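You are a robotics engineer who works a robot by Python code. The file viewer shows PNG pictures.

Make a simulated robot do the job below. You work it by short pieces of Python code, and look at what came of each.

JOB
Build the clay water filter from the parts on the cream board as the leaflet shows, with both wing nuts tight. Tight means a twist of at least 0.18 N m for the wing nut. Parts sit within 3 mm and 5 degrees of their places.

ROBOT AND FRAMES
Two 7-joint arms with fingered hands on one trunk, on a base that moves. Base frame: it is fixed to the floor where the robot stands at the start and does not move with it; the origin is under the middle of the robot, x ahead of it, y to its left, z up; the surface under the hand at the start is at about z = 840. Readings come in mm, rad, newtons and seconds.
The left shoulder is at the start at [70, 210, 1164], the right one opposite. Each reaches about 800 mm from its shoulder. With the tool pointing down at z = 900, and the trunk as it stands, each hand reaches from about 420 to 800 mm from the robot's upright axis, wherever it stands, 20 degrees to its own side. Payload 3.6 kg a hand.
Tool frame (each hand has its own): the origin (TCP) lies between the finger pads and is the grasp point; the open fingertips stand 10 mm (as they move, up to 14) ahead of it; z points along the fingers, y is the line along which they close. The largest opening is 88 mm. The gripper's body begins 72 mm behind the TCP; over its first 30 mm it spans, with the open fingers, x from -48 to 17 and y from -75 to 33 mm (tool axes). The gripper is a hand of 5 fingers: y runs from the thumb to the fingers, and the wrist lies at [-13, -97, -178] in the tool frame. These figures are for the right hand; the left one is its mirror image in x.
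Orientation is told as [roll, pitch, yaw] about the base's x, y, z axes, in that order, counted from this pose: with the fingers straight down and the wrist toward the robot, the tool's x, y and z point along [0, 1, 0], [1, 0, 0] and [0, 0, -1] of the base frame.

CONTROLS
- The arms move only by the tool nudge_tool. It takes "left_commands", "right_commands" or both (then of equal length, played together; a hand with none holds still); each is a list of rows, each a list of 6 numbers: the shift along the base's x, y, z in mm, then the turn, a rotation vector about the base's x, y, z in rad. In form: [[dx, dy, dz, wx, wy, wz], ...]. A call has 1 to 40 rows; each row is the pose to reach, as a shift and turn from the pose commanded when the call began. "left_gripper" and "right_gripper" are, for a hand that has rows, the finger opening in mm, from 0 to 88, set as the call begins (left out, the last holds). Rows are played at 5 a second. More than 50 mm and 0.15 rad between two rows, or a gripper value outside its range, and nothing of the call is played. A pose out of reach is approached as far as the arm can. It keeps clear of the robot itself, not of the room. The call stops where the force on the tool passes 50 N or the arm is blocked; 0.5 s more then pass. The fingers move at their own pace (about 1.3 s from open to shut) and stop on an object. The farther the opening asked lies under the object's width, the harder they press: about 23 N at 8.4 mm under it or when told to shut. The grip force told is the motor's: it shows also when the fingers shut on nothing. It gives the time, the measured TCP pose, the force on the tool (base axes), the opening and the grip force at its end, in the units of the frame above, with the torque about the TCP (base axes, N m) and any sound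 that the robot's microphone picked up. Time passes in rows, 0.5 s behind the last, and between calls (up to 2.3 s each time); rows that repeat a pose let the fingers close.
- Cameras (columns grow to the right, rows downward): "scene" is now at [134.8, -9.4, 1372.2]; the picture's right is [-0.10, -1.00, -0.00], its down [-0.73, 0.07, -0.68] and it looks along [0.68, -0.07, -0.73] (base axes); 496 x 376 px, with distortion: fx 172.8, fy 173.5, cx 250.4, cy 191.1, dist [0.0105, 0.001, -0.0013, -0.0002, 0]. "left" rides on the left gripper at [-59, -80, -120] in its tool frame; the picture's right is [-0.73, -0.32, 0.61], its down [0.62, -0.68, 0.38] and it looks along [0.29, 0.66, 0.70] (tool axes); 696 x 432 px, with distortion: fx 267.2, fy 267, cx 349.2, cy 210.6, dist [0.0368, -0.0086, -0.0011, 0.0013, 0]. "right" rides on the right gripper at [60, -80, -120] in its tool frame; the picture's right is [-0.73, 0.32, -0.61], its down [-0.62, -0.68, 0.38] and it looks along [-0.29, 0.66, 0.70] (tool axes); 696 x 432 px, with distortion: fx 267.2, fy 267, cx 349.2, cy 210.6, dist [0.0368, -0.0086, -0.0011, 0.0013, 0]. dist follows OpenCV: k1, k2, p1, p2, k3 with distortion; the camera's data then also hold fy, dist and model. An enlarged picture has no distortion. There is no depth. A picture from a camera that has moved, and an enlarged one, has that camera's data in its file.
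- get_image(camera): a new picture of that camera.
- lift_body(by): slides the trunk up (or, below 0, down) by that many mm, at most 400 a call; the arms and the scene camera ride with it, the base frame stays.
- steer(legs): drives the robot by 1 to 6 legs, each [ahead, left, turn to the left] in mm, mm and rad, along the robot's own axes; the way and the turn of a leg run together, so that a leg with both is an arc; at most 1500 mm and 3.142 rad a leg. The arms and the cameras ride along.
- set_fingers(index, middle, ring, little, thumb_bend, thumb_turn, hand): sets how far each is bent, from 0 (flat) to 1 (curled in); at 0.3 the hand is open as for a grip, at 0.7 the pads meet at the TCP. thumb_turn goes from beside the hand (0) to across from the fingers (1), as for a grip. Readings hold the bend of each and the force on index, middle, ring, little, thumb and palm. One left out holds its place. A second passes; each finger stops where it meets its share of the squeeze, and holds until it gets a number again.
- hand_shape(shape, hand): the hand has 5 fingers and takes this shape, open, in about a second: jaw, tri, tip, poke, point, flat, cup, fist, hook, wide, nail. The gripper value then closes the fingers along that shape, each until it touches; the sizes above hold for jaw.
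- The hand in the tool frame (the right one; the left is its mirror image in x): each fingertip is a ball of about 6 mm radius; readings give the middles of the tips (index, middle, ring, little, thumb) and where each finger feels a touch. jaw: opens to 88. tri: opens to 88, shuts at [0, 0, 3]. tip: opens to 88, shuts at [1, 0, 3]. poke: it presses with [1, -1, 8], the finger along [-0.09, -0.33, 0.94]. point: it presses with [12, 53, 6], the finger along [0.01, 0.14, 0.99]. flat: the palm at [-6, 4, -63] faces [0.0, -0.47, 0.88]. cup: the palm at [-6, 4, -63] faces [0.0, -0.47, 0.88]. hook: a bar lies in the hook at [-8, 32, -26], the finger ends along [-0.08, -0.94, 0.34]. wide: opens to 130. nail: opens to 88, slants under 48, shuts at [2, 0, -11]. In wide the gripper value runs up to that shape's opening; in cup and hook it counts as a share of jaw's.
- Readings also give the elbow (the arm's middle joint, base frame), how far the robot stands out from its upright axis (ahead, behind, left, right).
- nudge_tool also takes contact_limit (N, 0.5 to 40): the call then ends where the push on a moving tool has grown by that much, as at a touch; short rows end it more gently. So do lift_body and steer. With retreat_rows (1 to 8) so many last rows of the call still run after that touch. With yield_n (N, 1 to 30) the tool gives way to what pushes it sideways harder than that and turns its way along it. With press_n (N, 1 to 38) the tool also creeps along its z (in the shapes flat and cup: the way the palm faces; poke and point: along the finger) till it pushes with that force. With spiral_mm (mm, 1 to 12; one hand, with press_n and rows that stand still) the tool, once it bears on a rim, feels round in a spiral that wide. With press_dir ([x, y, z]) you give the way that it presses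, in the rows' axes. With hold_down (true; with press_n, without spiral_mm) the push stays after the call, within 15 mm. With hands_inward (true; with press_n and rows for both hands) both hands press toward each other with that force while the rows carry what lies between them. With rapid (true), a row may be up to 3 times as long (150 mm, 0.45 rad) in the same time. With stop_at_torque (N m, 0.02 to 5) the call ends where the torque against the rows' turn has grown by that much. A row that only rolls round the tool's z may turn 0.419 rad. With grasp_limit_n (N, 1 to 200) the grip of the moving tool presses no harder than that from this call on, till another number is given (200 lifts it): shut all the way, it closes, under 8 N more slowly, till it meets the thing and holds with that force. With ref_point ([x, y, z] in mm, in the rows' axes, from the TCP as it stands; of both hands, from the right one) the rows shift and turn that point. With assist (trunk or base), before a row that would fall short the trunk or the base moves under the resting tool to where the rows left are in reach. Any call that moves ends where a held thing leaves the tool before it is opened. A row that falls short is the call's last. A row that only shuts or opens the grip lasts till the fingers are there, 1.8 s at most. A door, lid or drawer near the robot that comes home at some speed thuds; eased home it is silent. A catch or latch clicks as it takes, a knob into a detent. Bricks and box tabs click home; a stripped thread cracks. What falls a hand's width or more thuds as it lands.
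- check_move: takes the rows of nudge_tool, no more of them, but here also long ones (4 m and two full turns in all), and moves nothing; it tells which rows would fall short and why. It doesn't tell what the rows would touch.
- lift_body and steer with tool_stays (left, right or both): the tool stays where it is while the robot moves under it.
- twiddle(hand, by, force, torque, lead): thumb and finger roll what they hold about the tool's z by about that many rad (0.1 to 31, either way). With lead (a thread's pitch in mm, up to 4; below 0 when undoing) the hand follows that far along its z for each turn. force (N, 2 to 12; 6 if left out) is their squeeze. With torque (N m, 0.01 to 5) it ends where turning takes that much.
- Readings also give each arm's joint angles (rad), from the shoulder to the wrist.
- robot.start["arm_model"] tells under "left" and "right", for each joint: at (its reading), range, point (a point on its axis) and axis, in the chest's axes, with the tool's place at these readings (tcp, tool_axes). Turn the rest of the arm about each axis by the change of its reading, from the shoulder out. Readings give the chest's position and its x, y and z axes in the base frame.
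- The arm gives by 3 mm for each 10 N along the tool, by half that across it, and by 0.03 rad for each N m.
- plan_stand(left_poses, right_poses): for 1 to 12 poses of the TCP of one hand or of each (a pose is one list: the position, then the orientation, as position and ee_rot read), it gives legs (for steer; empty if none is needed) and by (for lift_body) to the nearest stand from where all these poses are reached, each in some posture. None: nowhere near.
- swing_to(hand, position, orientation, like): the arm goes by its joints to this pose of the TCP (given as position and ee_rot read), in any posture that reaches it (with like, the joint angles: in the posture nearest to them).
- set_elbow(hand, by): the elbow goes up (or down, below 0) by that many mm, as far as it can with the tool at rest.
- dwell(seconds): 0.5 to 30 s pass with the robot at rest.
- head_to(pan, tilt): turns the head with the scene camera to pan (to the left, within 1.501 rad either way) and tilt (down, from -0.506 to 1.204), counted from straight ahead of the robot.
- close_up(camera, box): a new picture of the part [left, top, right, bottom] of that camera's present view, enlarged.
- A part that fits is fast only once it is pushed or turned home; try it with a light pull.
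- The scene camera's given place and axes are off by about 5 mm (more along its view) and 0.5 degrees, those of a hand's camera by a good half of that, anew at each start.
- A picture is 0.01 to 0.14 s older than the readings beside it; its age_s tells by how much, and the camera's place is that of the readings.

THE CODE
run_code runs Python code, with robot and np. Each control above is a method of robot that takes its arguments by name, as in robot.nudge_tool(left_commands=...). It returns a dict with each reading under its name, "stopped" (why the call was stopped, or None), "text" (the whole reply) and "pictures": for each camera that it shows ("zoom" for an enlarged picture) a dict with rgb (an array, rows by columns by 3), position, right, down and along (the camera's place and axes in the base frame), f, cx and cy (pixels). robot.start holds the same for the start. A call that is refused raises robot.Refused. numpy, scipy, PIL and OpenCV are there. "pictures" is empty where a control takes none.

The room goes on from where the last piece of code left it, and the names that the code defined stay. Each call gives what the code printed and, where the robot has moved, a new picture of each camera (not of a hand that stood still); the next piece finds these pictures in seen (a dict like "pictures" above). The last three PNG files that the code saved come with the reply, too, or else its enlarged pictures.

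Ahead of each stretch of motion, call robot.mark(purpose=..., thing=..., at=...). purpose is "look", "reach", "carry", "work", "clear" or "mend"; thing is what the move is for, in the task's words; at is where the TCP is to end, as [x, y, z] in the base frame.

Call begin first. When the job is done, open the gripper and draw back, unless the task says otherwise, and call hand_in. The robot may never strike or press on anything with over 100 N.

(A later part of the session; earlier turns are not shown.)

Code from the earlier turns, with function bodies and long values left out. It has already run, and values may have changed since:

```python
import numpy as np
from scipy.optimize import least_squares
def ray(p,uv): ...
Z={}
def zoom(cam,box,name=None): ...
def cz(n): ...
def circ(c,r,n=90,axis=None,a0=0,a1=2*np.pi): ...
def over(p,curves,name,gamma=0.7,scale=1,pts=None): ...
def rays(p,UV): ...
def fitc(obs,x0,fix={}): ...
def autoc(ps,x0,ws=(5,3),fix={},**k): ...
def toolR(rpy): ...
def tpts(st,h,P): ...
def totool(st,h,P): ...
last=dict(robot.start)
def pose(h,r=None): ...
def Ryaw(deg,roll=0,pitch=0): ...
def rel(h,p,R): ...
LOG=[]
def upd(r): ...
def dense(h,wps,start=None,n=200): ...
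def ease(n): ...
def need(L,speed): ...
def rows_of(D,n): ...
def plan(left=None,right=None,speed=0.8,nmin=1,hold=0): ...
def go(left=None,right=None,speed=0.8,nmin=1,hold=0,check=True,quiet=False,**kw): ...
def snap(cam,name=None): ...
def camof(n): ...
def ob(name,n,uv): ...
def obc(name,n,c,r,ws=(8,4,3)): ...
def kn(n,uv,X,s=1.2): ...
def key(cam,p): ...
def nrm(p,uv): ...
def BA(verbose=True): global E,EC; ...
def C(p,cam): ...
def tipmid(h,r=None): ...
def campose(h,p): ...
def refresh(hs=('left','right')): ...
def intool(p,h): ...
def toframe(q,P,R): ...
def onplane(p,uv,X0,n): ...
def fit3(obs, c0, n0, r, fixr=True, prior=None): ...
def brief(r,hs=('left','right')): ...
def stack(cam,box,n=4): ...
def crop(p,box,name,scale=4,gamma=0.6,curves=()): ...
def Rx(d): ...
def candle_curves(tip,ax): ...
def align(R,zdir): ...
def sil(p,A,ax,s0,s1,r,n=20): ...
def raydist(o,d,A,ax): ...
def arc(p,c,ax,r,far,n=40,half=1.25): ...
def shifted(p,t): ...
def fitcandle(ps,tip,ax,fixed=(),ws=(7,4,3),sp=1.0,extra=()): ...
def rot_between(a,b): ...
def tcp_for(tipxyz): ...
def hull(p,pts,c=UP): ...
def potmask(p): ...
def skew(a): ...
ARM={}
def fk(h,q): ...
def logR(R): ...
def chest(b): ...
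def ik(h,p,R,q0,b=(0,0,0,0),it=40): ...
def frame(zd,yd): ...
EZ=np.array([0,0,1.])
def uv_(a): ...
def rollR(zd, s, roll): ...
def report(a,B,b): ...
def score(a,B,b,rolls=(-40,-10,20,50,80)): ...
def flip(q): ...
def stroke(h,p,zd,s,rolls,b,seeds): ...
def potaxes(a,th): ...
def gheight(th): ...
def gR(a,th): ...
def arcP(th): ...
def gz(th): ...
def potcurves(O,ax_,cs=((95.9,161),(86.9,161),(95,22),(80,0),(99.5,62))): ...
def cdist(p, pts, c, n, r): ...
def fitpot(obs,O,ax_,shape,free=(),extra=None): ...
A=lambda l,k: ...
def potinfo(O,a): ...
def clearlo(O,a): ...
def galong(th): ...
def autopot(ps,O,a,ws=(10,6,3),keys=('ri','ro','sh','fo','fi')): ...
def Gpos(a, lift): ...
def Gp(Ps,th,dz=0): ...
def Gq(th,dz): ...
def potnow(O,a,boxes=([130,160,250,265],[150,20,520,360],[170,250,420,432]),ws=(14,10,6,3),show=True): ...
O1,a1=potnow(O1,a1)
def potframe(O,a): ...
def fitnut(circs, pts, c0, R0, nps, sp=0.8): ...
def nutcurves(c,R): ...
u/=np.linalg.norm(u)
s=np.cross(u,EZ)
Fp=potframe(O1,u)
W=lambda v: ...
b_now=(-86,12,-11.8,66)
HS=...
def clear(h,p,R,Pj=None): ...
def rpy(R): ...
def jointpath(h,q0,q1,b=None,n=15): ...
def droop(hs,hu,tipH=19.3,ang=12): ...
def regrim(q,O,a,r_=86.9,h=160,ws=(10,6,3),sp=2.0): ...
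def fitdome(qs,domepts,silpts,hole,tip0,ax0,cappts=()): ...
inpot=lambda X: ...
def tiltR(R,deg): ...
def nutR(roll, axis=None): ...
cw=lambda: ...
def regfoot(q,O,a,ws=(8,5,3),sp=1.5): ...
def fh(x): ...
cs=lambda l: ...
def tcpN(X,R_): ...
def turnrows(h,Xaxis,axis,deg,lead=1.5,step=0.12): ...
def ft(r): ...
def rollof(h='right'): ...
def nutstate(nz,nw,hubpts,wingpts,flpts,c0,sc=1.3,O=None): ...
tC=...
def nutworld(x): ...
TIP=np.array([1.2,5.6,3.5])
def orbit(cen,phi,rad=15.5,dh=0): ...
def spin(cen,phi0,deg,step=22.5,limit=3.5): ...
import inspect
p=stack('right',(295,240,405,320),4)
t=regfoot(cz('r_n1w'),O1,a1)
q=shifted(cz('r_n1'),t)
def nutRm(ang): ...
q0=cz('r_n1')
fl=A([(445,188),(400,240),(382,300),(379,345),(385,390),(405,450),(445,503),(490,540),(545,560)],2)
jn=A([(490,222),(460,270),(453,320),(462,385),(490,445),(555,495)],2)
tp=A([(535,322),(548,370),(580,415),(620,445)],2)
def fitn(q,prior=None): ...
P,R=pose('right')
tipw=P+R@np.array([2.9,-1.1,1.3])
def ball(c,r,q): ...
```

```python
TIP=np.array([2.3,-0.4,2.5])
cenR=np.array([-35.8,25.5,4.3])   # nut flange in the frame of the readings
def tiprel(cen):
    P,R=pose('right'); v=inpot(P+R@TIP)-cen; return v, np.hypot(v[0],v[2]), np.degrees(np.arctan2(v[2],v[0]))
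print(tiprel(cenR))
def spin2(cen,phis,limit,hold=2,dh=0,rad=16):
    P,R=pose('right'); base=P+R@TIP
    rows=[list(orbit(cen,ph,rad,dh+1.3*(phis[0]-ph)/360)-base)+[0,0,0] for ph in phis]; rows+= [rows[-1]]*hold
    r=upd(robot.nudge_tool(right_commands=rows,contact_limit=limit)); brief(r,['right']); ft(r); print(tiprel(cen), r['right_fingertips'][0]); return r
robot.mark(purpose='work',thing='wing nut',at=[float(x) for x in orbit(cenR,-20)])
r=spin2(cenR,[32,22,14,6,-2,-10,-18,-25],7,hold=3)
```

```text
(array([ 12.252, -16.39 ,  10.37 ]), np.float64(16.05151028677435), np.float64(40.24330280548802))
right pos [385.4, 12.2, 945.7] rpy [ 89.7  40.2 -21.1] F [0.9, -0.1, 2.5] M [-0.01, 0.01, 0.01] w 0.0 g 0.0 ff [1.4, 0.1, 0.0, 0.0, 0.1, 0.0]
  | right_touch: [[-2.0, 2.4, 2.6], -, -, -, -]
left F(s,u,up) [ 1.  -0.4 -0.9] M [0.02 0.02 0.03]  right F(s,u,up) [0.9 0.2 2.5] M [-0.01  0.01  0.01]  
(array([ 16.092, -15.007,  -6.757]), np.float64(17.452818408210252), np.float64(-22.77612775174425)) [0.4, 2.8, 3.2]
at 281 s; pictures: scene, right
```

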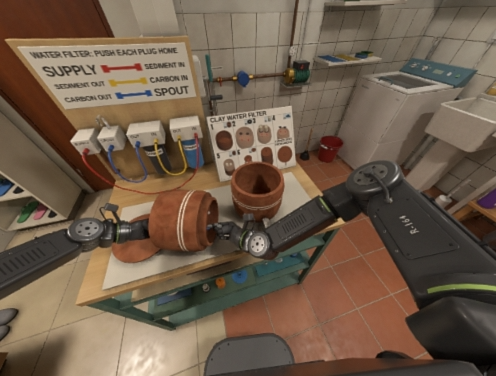

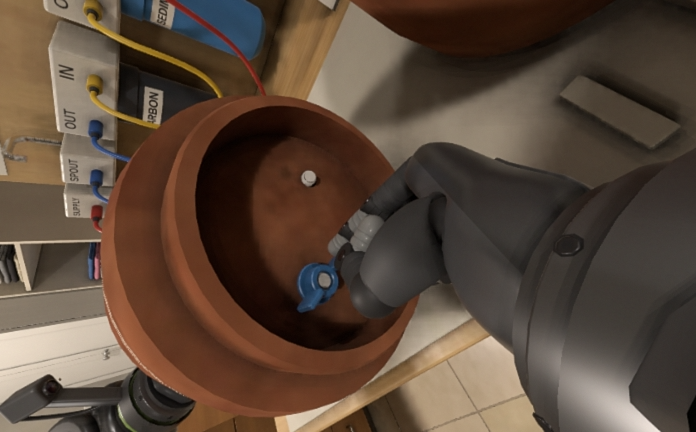

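```python
Z['r_n2']=stack('right',(270,245,380,320),4); Z['r_n2w']=zoom('right',(170,90,430,400))
t=regfoot(cz('r_n2w'),O1,a1); print(t)
q=shifted(cz('r_n2'),t)
crop(q,(0,0,696,434),'a.png',scale=2,gamma=0.8)
crop(q,(0,0,696,434),'b.png',scale=2,gamma=0.8,curves=nutcurves(W((-36.6,27.5,5)),nutRm(-48)))
```

```text
[-0.466  1.563  1.352]
at 281 s; pictures: a.png, b.png
```

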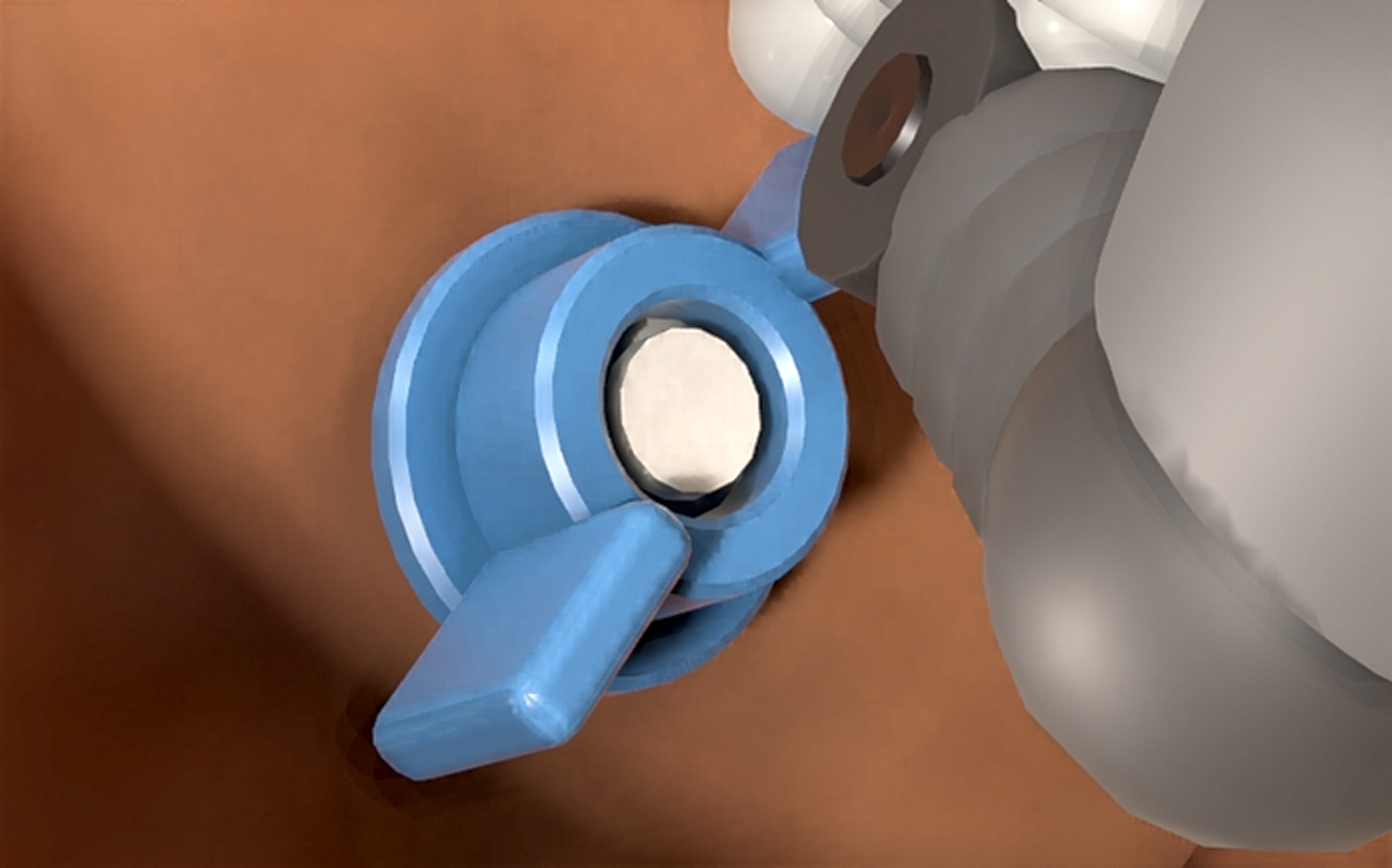

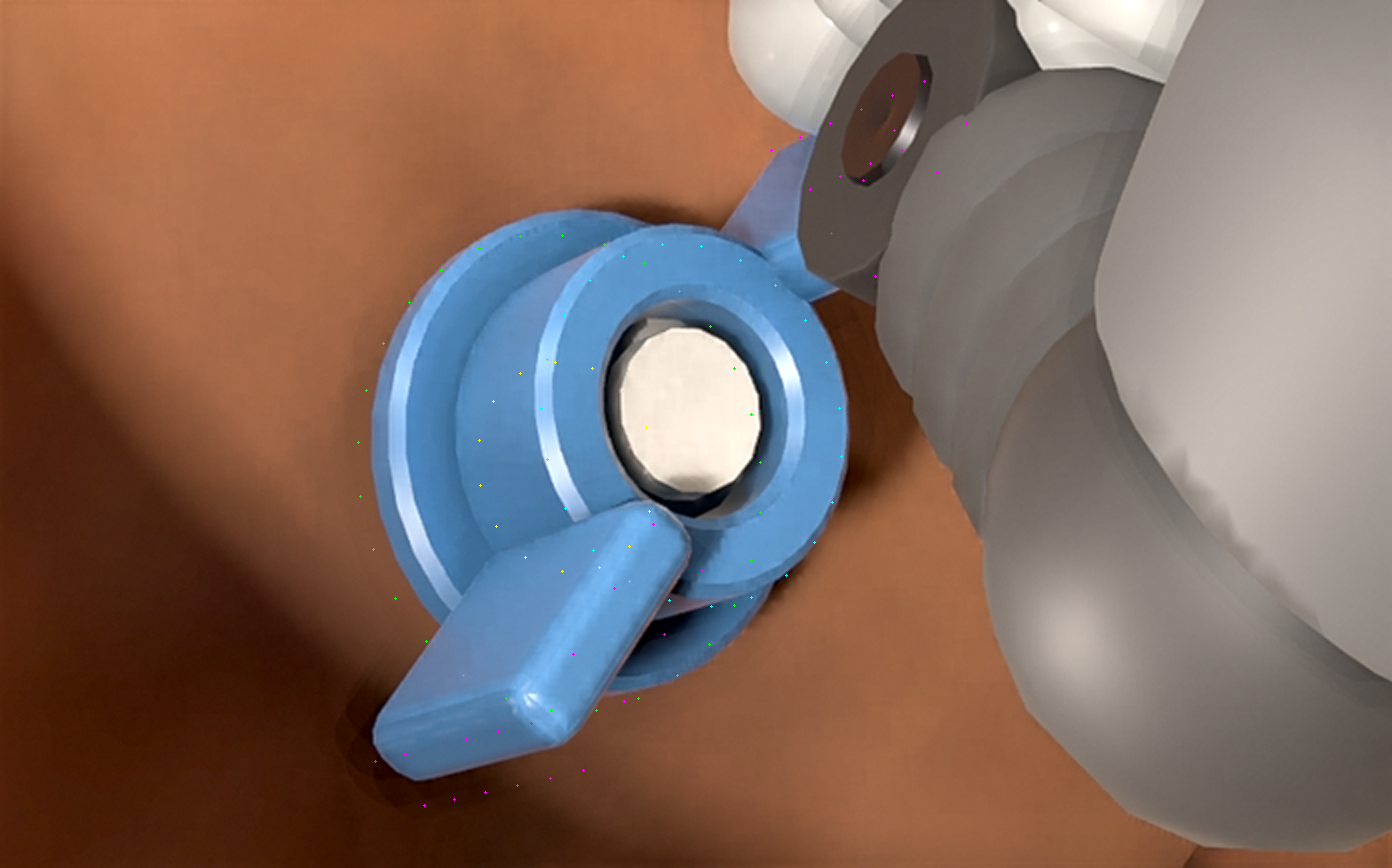

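```python
cenR=np.array([-35.6,25.5,4.0])
r=spin2(cenR,list(-25-14*np.arange(1,39)),7.5,hold=2,dh=0.3)
```

```text
STOPPED: stopped in row 23 (right hand): the force on the tool changed by as much as was asked; the commanded pose now lies on the row's line, as far along as the tool got
right pos [378.2, 11.8, 963.9] rpy [ 90.   40.2 -20.5] F [-4.7, -0.4, 2.6] M [0.0, -0.03, -0.01] w 0.0 g 0.1 ff [7.4, 0.0, 0.1, 0.1, 0.0, 0.0]
  | right_touch: [[4.6, -1.2, 7.1], -, -, -, -]
left F(s,u,up) [ 3.7  0.6 -2.6] M [0.11 0.1  0.14]  right F(s,u,up) [-4.2 -2.1  2.6] M [ 0.01 -0.03 -0.01]  
(array([  9.3  , -17.972,  11.753]), np.float64(14.987171277703844), np.float64(51.647355413726515)) [1.9, -2.1, 2.4]
at 286 s; pictures: scene, right
```

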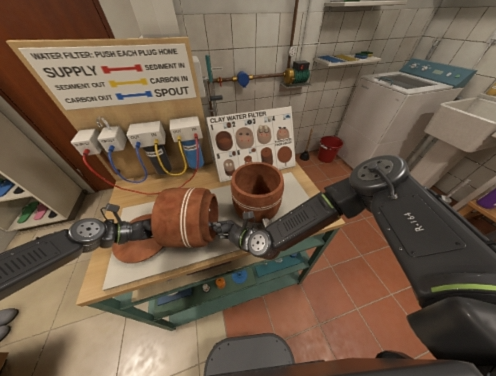

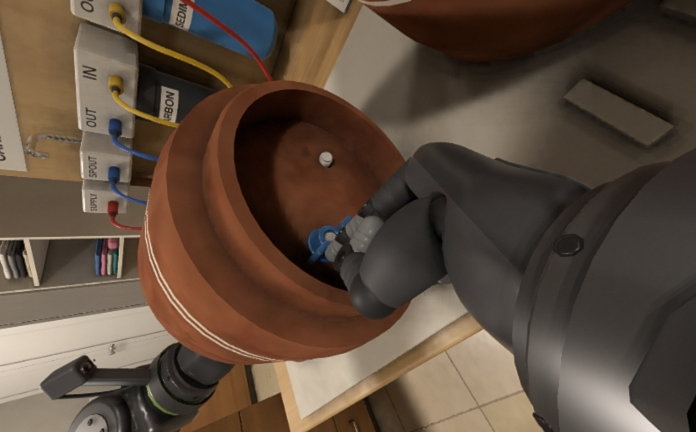

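```python
Z['r_n3']=stack('right',(280,205,390,280),3); Z['r_n3w']=zoom('right',(130,70,430,380))
Z['s_n3']=zoom('scene',(140,175,240,260))
crop(cz('r_n3'),(0,0,696,434),'a.png',scale=2,gamma=0.8)
over(cz('r_n3w'),[circ(O1,71.3,60,a1),circ(O1,79.5,60,a1)],'b.png',scale=2)
over(cz('s_n3'),[circ(O1,71.3,60,a1),circ(O1,79.5,60,a1),circ(O1+160*a1,95.9,60,a1)],'c.png',scale=2)
```

```text
at 286 s; pictures: a.png, b.png, c.png
```

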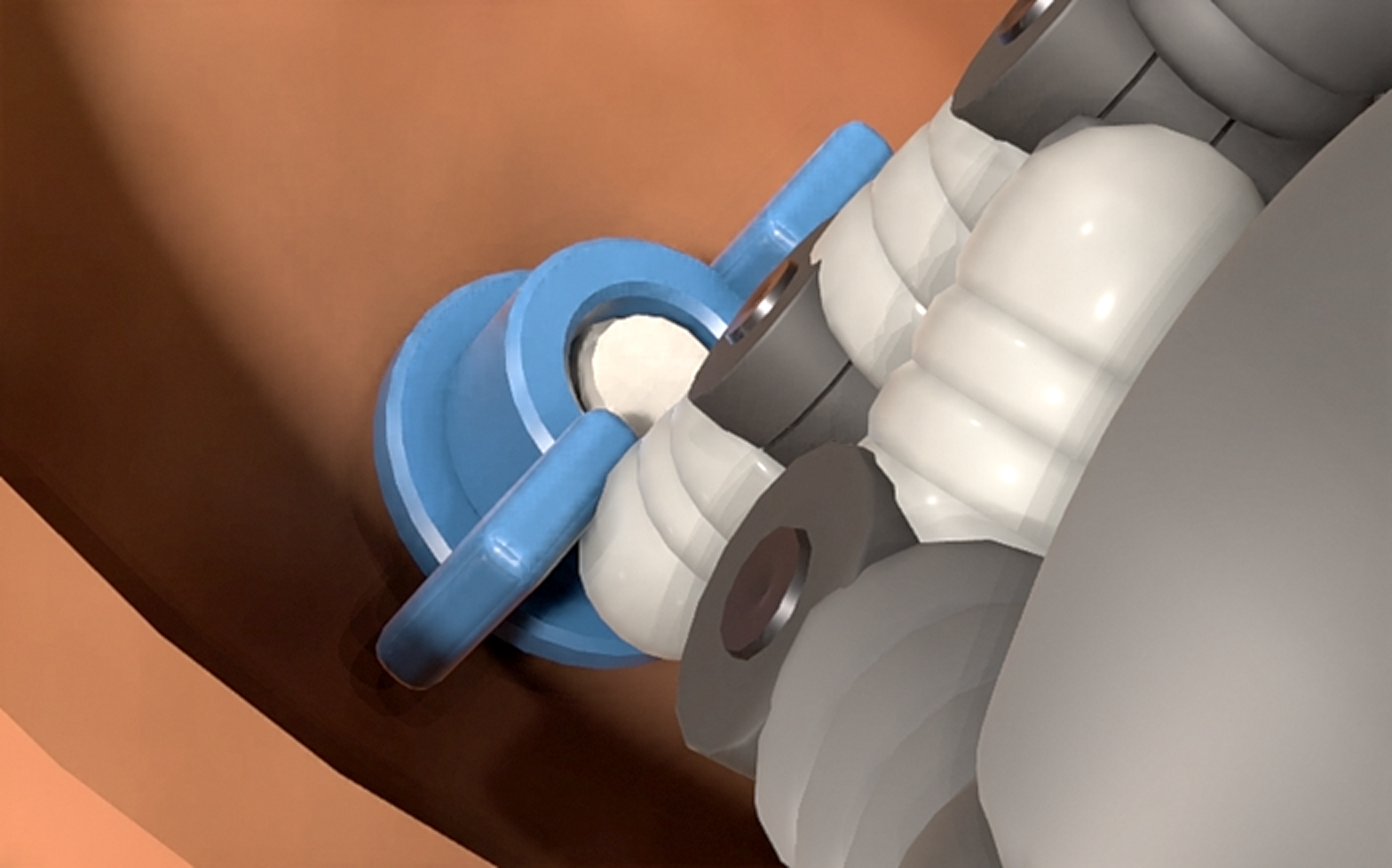

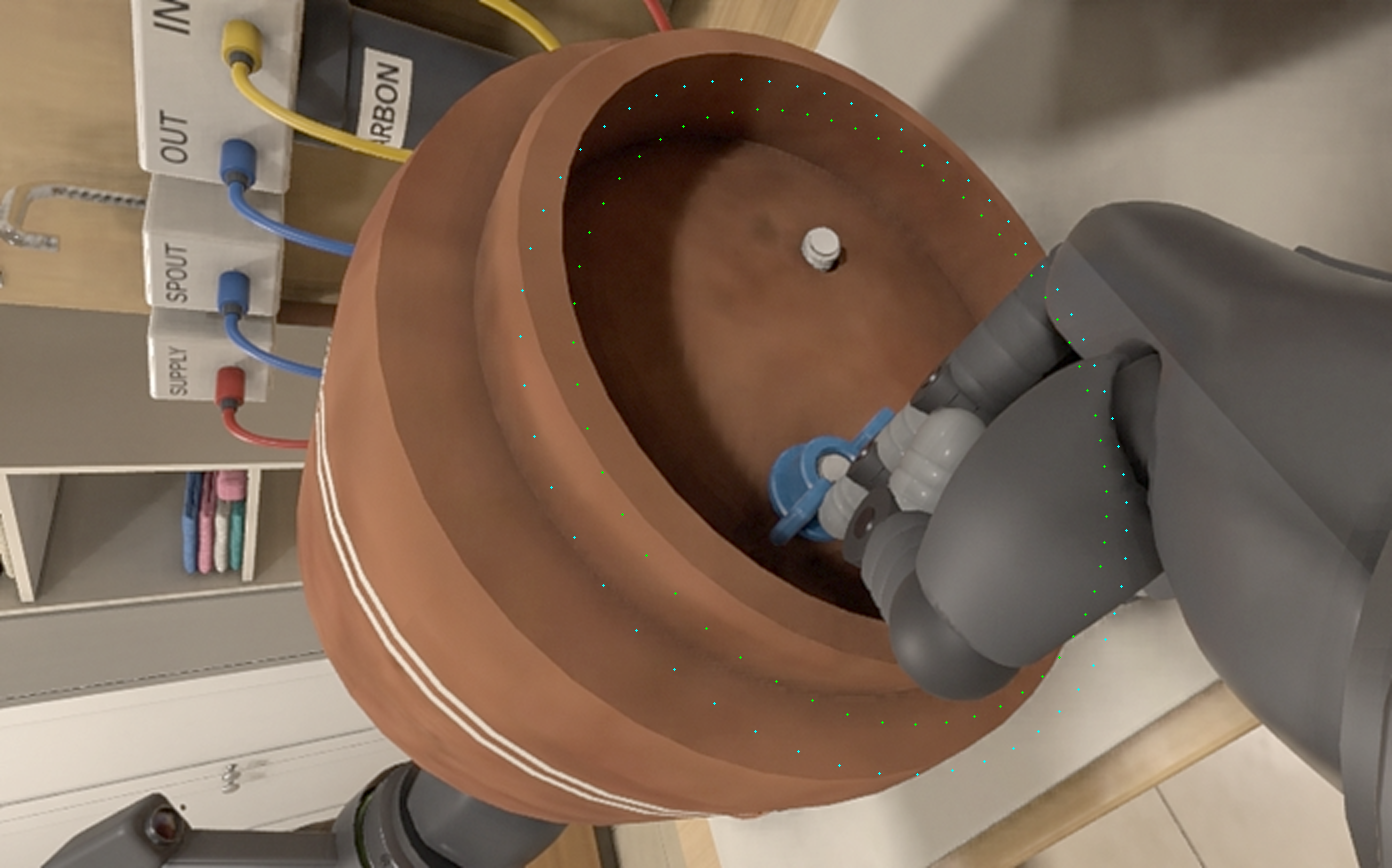

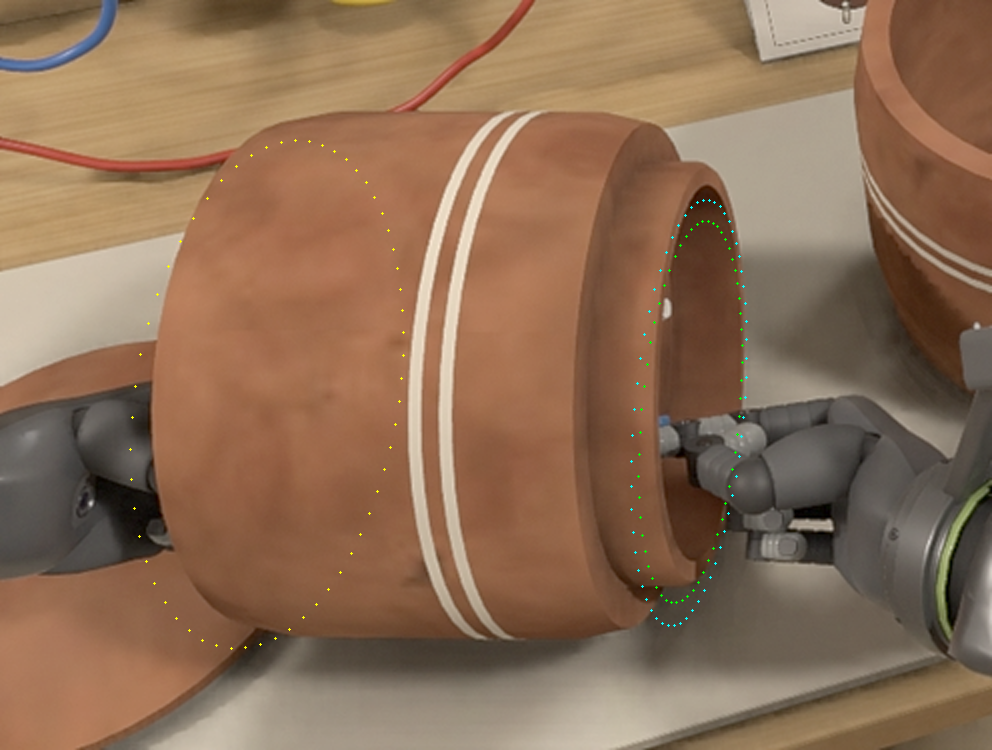

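```python
O2,a2=potnow(O1+np.array([17,-6,0]),a1,boxes=([130,160,250,265],[200,0,620,420],[130,70,430,380]),ws=(16,12,8,5,3))
print(inpot(O2))
```

```text
0.67 tilt 90.8 a 18.6 low 850.4 O [418.722  -8.924 951.859]
[17.813  0.273  1.7  ]
at 286 s; pictures: a.png, b.png, c.png
```

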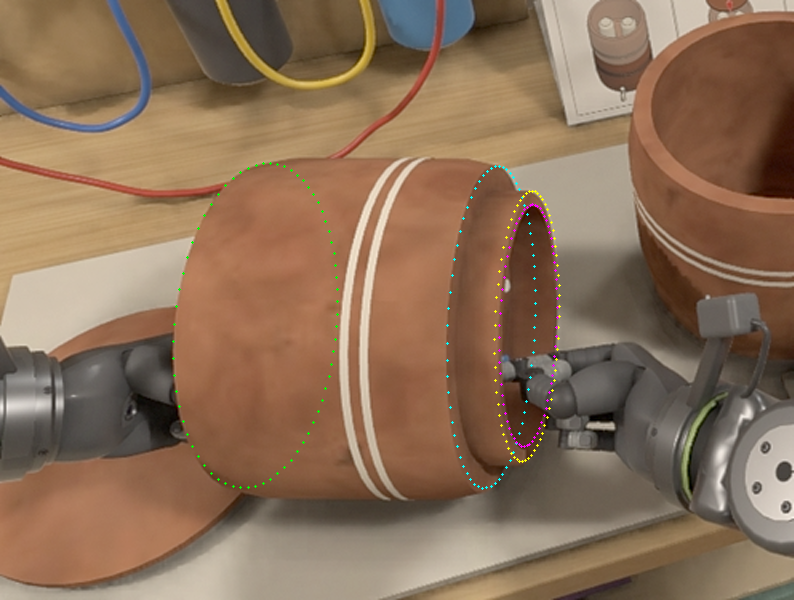

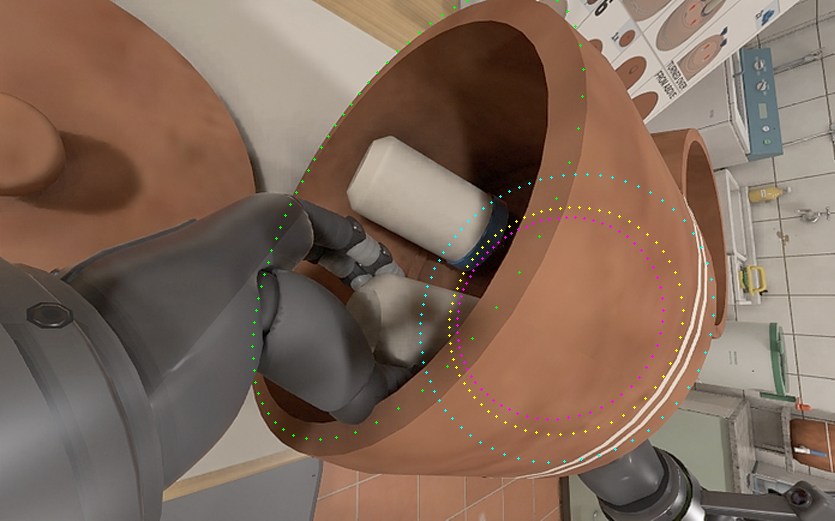

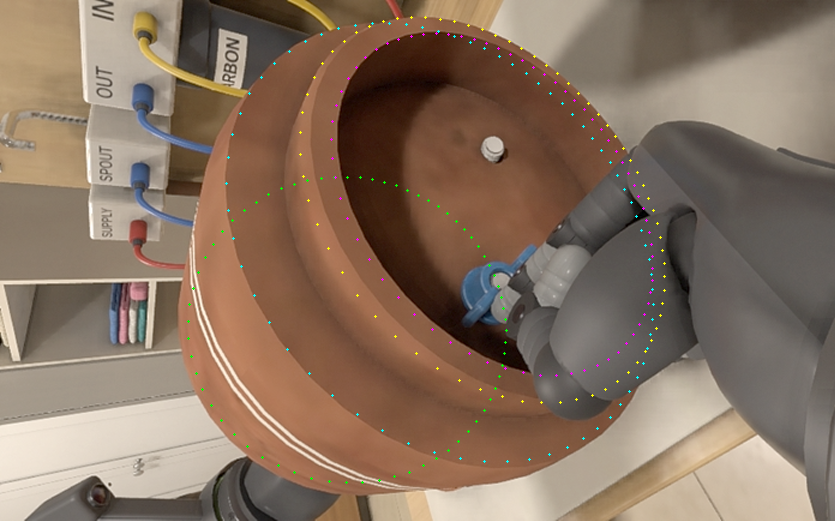

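```python
print([l for l in last['text'].split('\n') if l.startswith('left')])
Z['l_n3']=stack('left',(290,130,470,340),3)
crop(cz('l_n3'),(0,0,Z['l_n3']['rgb'].shape[1],Z['l_n3']['rgb'].shape[0]),'a.png',scale=2,gamma=0.6)
```

```text
['left_position: [412.5, 122.5, 956.7]', 'left_ee_rot: [-1.314, 0.72, -0.144]', 'left_contact_force: [3.7, -0.8, -2.6]', 'left_moment: [0.14, 0.05, 0.14]', 'left_gripper_width: 38.5', 'left_grasp_force: 23.1', 'left_shape: tri', 'left_bend: [0.5, 0.49, 1.0, 1.0, 0.55, 0.99]', 'left_finger forces: [12.5, 11.4, 0.1, 0.0, 22.1, 0.0]', 'left_fingertips: [[-7.9, 29.0, 3.2], [7.7, 29.9, 2.9], [21.9, -4.2, -54.9], [31.1, -5.1, -58.7], [-1.7, -28.6, 2.6]]', 'left_touch: [[-6.4, 25.2, 3.3], [8.5, 25.8, 2.7], -, -, [-2.4, -25.3, 2.6]]', 'left_joint angles: [0.724, 1.272, -1.18, 1.796, 2.276, -0.56, 0.778]', 'left_elbow: [169.6, 465.7, 1158.7]']
at 286 s; pictures: a.png
```

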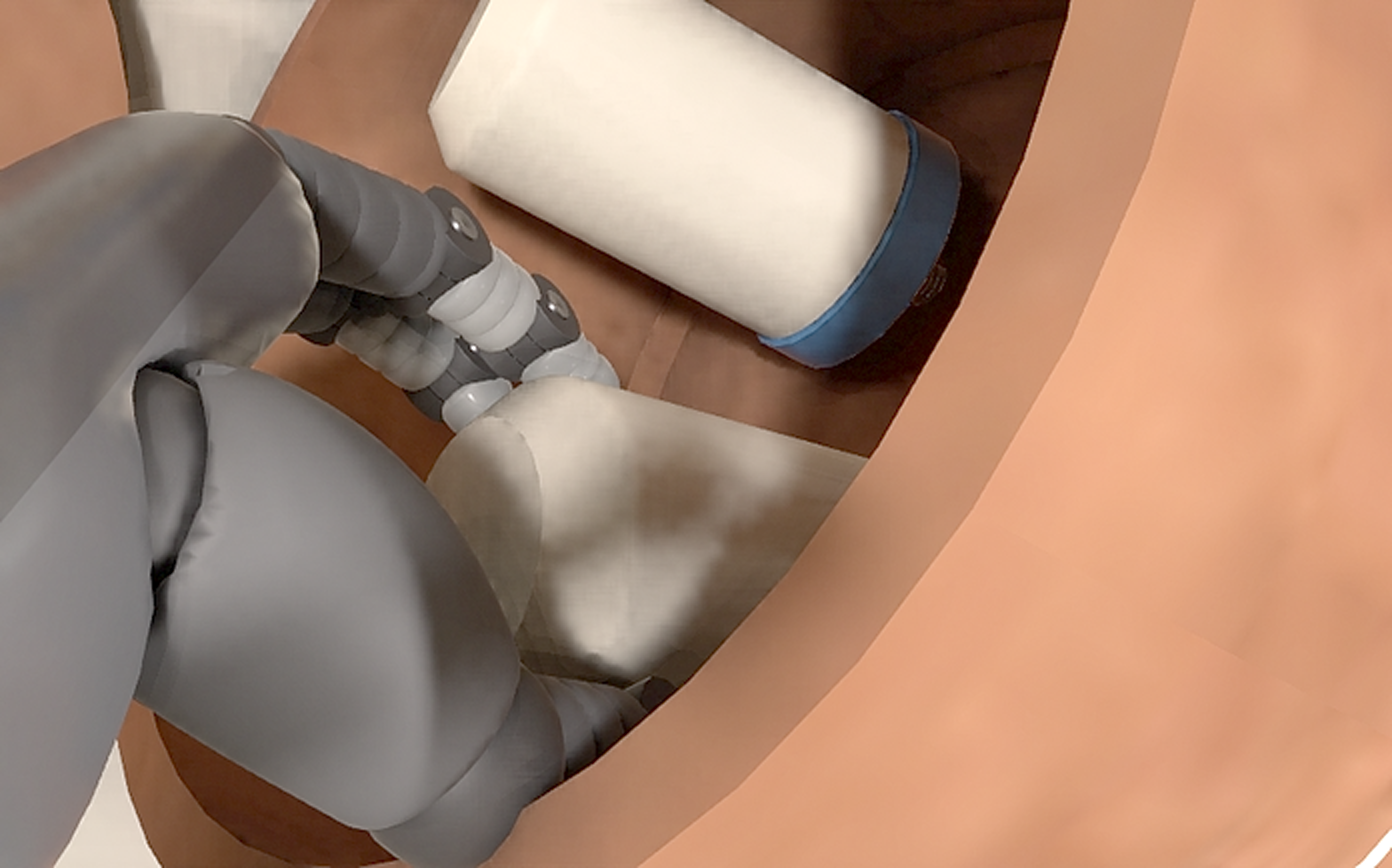

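```python
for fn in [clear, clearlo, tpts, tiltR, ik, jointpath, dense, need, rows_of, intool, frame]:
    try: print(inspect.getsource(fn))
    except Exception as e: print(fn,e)
print(rollof('left'), pose('left')[1].T@Fp, inpot(pose('left')[0]))
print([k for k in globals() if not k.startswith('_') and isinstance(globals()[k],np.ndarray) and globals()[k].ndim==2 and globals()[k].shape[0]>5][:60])
```

```text
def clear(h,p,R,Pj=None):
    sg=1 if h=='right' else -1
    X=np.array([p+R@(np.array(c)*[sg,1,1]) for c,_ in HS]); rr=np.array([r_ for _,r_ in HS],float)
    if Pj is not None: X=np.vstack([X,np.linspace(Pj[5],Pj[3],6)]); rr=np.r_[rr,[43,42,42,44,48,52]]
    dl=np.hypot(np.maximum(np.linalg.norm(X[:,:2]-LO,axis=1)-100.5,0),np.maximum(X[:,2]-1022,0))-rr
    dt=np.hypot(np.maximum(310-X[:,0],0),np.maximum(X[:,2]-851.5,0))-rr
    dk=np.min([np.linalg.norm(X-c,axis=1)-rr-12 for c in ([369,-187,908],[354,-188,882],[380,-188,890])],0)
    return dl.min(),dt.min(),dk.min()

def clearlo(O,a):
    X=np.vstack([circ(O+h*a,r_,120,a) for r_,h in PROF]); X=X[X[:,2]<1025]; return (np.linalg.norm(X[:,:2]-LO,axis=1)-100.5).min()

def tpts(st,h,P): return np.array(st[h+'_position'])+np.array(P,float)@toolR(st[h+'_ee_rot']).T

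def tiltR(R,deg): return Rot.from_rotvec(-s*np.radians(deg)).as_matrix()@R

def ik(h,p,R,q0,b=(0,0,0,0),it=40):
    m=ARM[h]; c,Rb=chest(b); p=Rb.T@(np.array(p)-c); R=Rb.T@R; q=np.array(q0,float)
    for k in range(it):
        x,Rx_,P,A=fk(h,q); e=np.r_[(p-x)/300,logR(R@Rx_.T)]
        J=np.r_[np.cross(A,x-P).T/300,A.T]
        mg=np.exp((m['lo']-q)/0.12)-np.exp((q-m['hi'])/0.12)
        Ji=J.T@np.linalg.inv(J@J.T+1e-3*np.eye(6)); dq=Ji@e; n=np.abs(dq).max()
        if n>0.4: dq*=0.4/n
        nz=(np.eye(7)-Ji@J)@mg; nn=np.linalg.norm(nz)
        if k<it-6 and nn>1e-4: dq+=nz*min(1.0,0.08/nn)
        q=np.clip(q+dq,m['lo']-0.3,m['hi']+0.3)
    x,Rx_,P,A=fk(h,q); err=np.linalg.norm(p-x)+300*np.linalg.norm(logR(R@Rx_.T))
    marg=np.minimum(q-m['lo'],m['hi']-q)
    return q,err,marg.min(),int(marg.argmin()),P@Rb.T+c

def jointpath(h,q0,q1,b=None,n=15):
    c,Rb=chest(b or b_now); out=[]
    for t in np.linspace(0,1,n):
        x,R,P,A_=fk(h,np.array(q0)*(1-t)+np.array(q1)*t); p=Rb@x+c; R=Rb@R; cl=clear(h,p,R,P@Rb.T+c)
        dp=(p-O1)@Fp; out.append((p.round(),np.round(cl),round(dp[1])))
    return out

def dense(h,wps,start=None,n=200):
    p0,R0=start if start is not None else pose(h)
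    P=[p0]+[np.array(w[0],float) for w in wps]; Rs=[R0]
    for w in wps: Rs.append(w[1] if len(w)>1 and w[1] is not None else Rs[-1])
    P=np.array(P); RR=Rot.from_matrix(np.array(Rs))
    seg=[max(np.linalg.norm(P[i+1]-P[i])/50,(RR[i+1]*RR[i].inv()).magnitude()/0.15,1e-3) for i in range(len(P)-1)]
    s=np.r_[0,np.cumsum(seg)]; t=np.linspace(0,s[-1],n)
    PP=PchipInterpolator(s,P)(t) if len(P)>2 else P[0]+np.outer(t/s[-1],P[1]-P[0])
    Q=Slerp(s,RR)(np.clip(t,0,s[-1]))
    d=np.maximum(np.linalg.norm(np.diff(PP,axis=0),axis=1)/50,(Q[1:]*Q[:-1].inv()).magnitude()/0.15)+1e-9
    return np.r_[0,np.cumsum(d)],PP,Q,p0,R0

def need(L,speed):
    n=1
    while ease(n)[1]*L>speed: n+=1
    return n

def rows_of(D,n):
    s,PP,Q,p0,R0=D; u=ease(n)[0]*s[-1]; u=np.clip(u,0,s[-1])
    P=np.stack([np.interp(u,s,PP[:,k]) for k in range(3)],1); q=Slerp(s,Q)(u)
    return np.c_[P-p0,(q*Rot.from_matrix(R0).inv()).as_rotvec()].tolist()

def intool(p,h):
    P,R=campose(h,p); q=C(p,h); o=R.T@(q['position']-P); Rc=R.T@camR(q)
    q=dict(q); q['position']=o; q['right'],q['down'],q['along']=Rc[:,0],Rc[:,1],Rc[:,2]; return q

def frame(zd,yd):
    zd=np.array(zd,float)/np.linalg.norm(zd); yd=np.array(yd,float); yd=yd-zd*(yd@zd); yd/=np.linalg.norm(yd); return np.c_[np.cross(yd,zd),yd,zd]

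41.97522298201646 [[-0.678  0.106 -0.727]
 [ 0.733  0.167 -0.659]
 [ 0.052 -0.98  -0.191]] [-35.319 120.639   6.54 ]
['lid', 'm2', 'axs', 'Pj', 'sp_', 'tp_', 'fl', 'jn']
at 286 s; pictures: none, as the robot has not moved
```

```python
print(HS, b_now)
def table(X,ax,sd,rolls,q0,b=None):
    b=b or b_now; out={}
    for seq in ([r_ for r_ in rolls if r_>=40],[r_ for r_ in rolls if r_<40][::-1]):
        q=np.array(q0)
        for r_ in seq:
            R=rollR(ax,sd,r_); p=X-13*ax
            q,err,mg,j,Pj=ik('right',p,R,q,b); out[r_]=(round(err,1),round(mg,2),j,np.round(clear('right',p,R,Pj)),q.round(2))
    for r_ in sorted(out): print(r_,*out[r_])
print(ARM['right']['lo'],ARM['right']['hi'])
table(W((-37,27,6.6)),u,s,list(range(-110,141,15)),last['right_joint angles'])
```

```text
[((0, -12, -20), 12), ((0, -30, -50), 14), ((8, 30, -30), 8), ((-8, 30, -30), 8), ((8, 20, -62), 11), ((-12, 20, -62), 11), ((-36, 16, -60), 11), ((-33, 22, -38), 8), ((0, -5, -80), 17), ((-30, -5, -80), 17), ((0, -30, -98), 18), ((-28, -30, -98), 18), ((-13, -56, -124), 35), ((-13, -80, -155), 36), ((-13, -97, -178), 43), ((63, -87, -127), 17), ((67, -95, -137), 17)] (-86, 12, -11.8, 66)
[-1.152 -0.401 -2.566  0.035 -2.862 -1.414 -3.002] [2.967 2.566 2.566 2.513 2.862 1.414 3.002]
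-110 0.0 0.14 5 [ -3. -24. -23.] [ 0.64  0.23 -1.19  1.04  0.    1.27  0.42]
-95 0.0 0.25 5 [ 21. -33.  -5.] [ 0.57  0.25 -1.17  1.11  0.11  1.16  0.56]
-80 0.0 0.36 5 [ 46. -34.  17.] [ 0.58  0.3  -1.29  1.21  0.39  1.05  0.58]
-65 0.0 0.45 5 [ 60. -12.  39.] [ 0.63  0.35 -1.43  1.33  0.72  0.96  0.55]
-50 0.0 0.52 5 [65. 12. 60.] [ 0.67  0.4  -1.54  1.45  1.03  0.89  0.51]
-35 0.0 0.58 5 [68. 30. 79.] [ 0.71  0.43 -1.62  1.58  1.35  0.83  0.46]
-20 0.0 0.61 5 [74. 44. 94.] [ 0.77  0.46 -1.68  1.69  1.67  0.8   0.42]
-5 0.0 0.61 5 [ 78.  57. 103.] [ 0.86  0.48 -1.76  1.8   2.    0.81  0.41]
10 0.0 0.56 4 [ 78.  56. 109.] [ 0.99  0.48 -1.86  1.88  2.3   0.83  0.47]
25 0.0 0.31 4 [ 78.  55. 113.] [ 1.19  0.45 -2.01  1.94  2.56  0.84  0.66]
40 0.0 0.14 4 [ 79.  56. 115.] [ 1.47  0.35 -2.25  1.98  2.72  0.82  1.05]
55 0.0 0.11 4 [ 78.  60. 115.] [ 1.66  0.25 -2.4   1.98  2.76  0.68  1.46]
70 0.0 0.14 2 [ 52.  65. 113.] [ 1.74  0.23 -2.43  1.95  2.69  0.47  1.8 ]
85 0.0 0.19 2 [ 25.  67. 109.] [ 1.72  0.29 -2.37  1.89  2.53  0.22  2.13]
100 0.0 0.41 2 [ -2.  66. 103.] [ 1.57  0.41 -2.15  1.8   2.26 -0.11  2.46]
115 0.0 0.51 6 [-17.  67.  95.] [ 1.36  0.48 -1.88  1.7   2.3  -0.42  2.5 ]
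130 0.0 0.45 6 [-17.  69.  78.] [ 1.2   0.48 -1.68  1.58  2.37 -0.67  2.55]
at 286 s; pictures: none, as the robot has not moved
```

```python
P,R=pose('right'); tgt=W((-24,-20,10))
robot.mark(purpose='reach',thing='wing nut',at=[float(x) for x in tgt])
r=go(right=[(P-13*u,R),(tgt,rollR(u,s,-33))],speed=0.9,contact_limit=12); ft(r)
r=upd(robot.hand_shape(shape='tri',hand='right')); brief(r); ft(r); print(r['right_fingertips'])
```

```text
12 rows
right pos [374.7, -13.1, 961.0] rpy [ 90.2 -32.9 -21.2] F [-0.2, -0.2, 0.2] M [-0.02, -0.01, 0.03] w 0.0 g 0.2 ff [0.0, 0.0, 0.0, 0.1, 0.1, 0.0]
left F(s,u,up) [-0.8 -0.5 -0.8] M [ 0.01 -0.01 -0.04]  right F(s,u,up) [-0.1 -0.3  0.2] M [-0.02 -0.02  0.03]  
left pos [412.1, 122.9, 956.8] rpy [-75.6  41.3  -8.8] F [-0.4, 0.1, -1.3] M [0.01, 0.06, -0.04] w 38.7 g 22.8 ff [11.5, 10.4, 0.0, 0.0, 21.5, 0.0]
right pos [374.7, -13.0, 961.0] rpy [ 90.2 -32.9 -21.2] F [-0.6, -0.5, -0.1] M [0.0, 0.01, 0.0] w 80.3 g 0.1 ff [0.0, 0.0, 0.0, 0.1, 0.0, 0.1]
  | left_touch: [[-7.3, 22.8, 2.9], [6.9, 25.6, 3.0], -, -, [-1.2, -25.7, 2.8]]
left F(s,u,up) [-0.4 -0.1 -1.3] M [-0.01  0.06 -0.04]  right F(s,u,up) [-0.4 -0.7 -0.1] M [-0.    0.01  0.  ]  
[[5.5, 48.2, 2.2], [-7.9, 44.0, 3.8], [-21.0, -5.8, -46.1], [-30.5, -6.8, -51.8], [0.7, -47.9, 1.5]]
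at 290 s; pictures: scene, right
```

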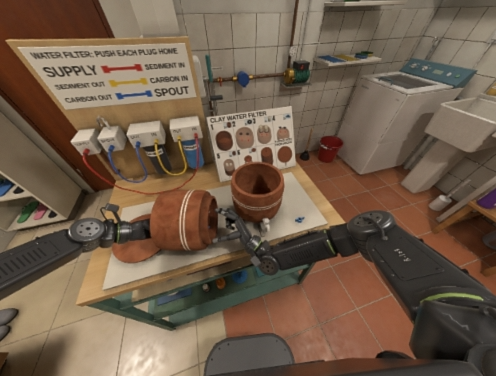

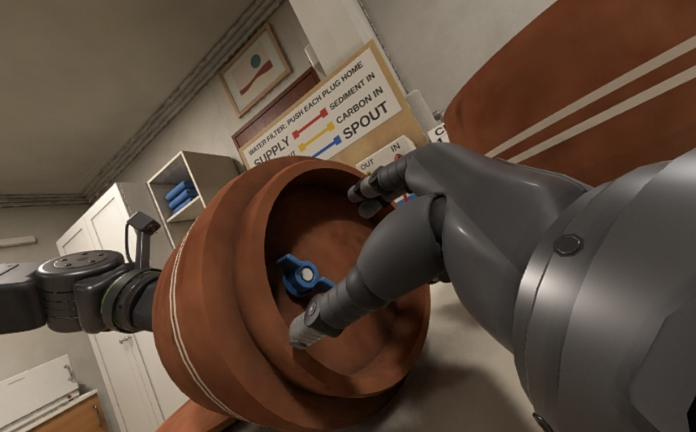

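```python
O2,a2=potnow(O1+np.array([10,-4,0]),a2,boxes=([130,160,250,265],[200,0,620,420],[140,140,450,432]),ws=(16,12,8,5,3))
print(inpot(O2))
Z['r_n4']=stack('right',(255,240,355,310),3)
crop(cz('r_n4'),(0,0,Z['r_n4']['rgb'].shape[1],Z['r_n4']['rgb'].shape[0]),'b.png',scale=2,gamma=0.7)
```

```text
0.52 tilt 90.8 a 17.6 low 849.9 O [408.266  -5.87  951.376]
[ 6.959 -0.644  1.216]
at 291 s; pictures: a.png, c.png, b.png
```

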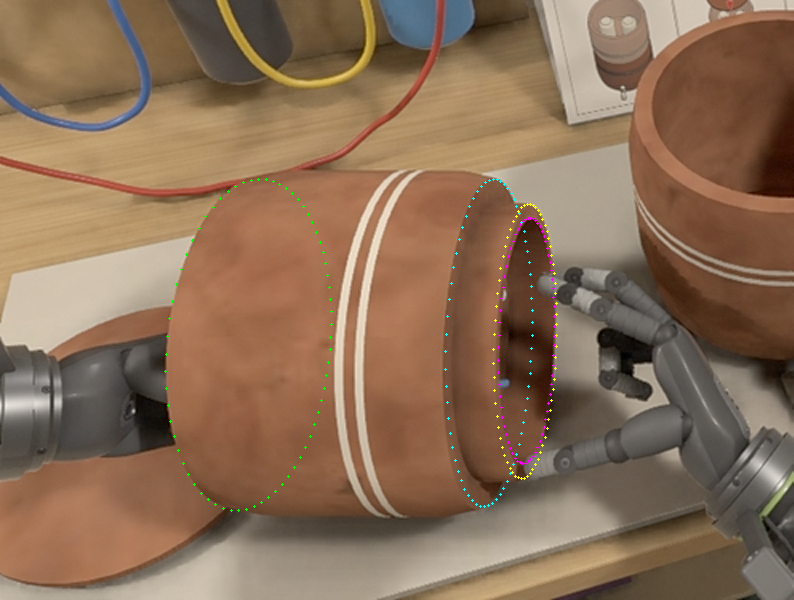

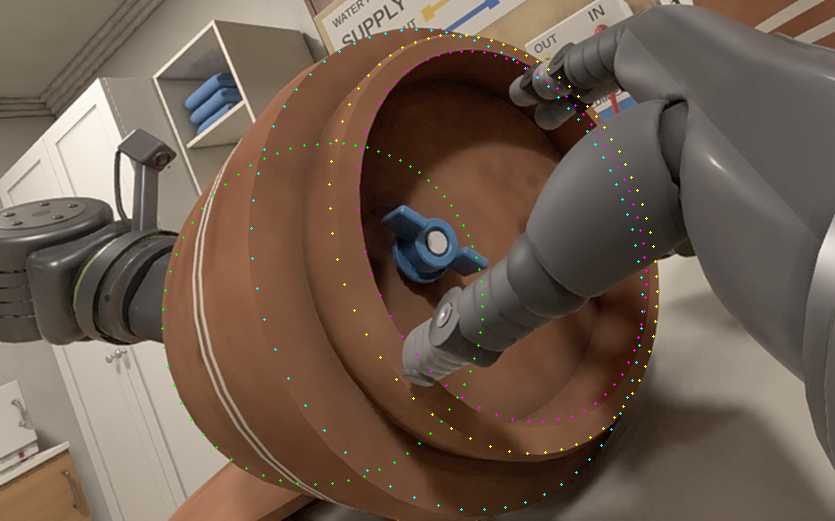

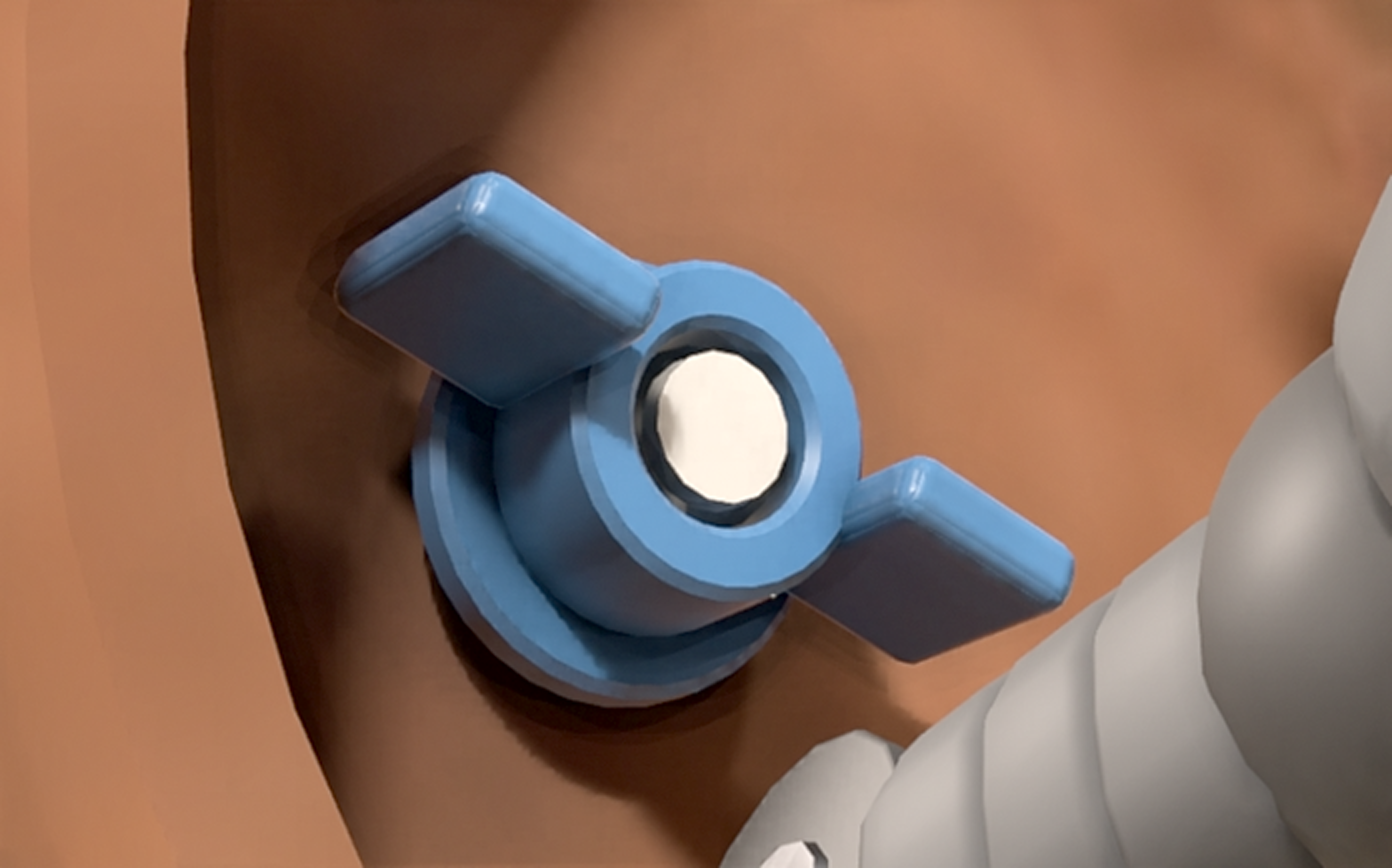

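```python
q=cz('r_n4')
hub=A([(720,316),(780,340),(818,400),(818,470),(780,520),(725,537),(670,505),(637,440),(640,370),(675,328)],2)
top=A([(700,261),(790,292),(845,370),(860,450),(690,595),(620,535),(580,445)],2)
flp=A([(432,378),(413,460),(425,545),(470,630),(540,688),(620,707),(700,692),(760,652)],2)
c,Rn,_,e=fitnut([(0,q,hub,5.45,12),(0,q,top,8.85,11.7),(0,q,flp,11.9,0.5)],[(0,q,(484/2,190/2),(19.2,0,17.9),0.5),(0,q,(1060/2,578/2),(-19.2,0,17.9),0.5)],W((-30,26,8)),nutRm(125),1)
print(inpot(c),Rn.T@Fp,e, np.degrees(np.arctan2(Rn[2,0],Rn[:,0]@s)))
crop(q,(0,0,q['rgb'].shape[1],q['rgb'].shape[0]),'b.png',scale=2,gamma=0.7,curves=nutcurves(c,Rn))
d=(c-O2)@a2; print('h in pot',d,'radial',(c-O2-d*a2)@Fp, 'ray',((c-q['position'])/np.linalg.norm(c-q['position']))@Fp)
print(regfoot(cz('r_t'),O2,a2))
```

```text
[-30.773  22.528   5.587] [[-0.582 -0.002  0.813]
 [-0.812 -0.063 -0.581]
 [ 0.053 -0.998  0.035]] 0.8436573736555653 125.57368379307559
h in pot 25.362328359465437 radial [-36.186  -2.141   4.741] ray [ 0.5    0.866 -0.031]
[0.285 1.423 0.247]
at 291 s; pictures: b.png
```

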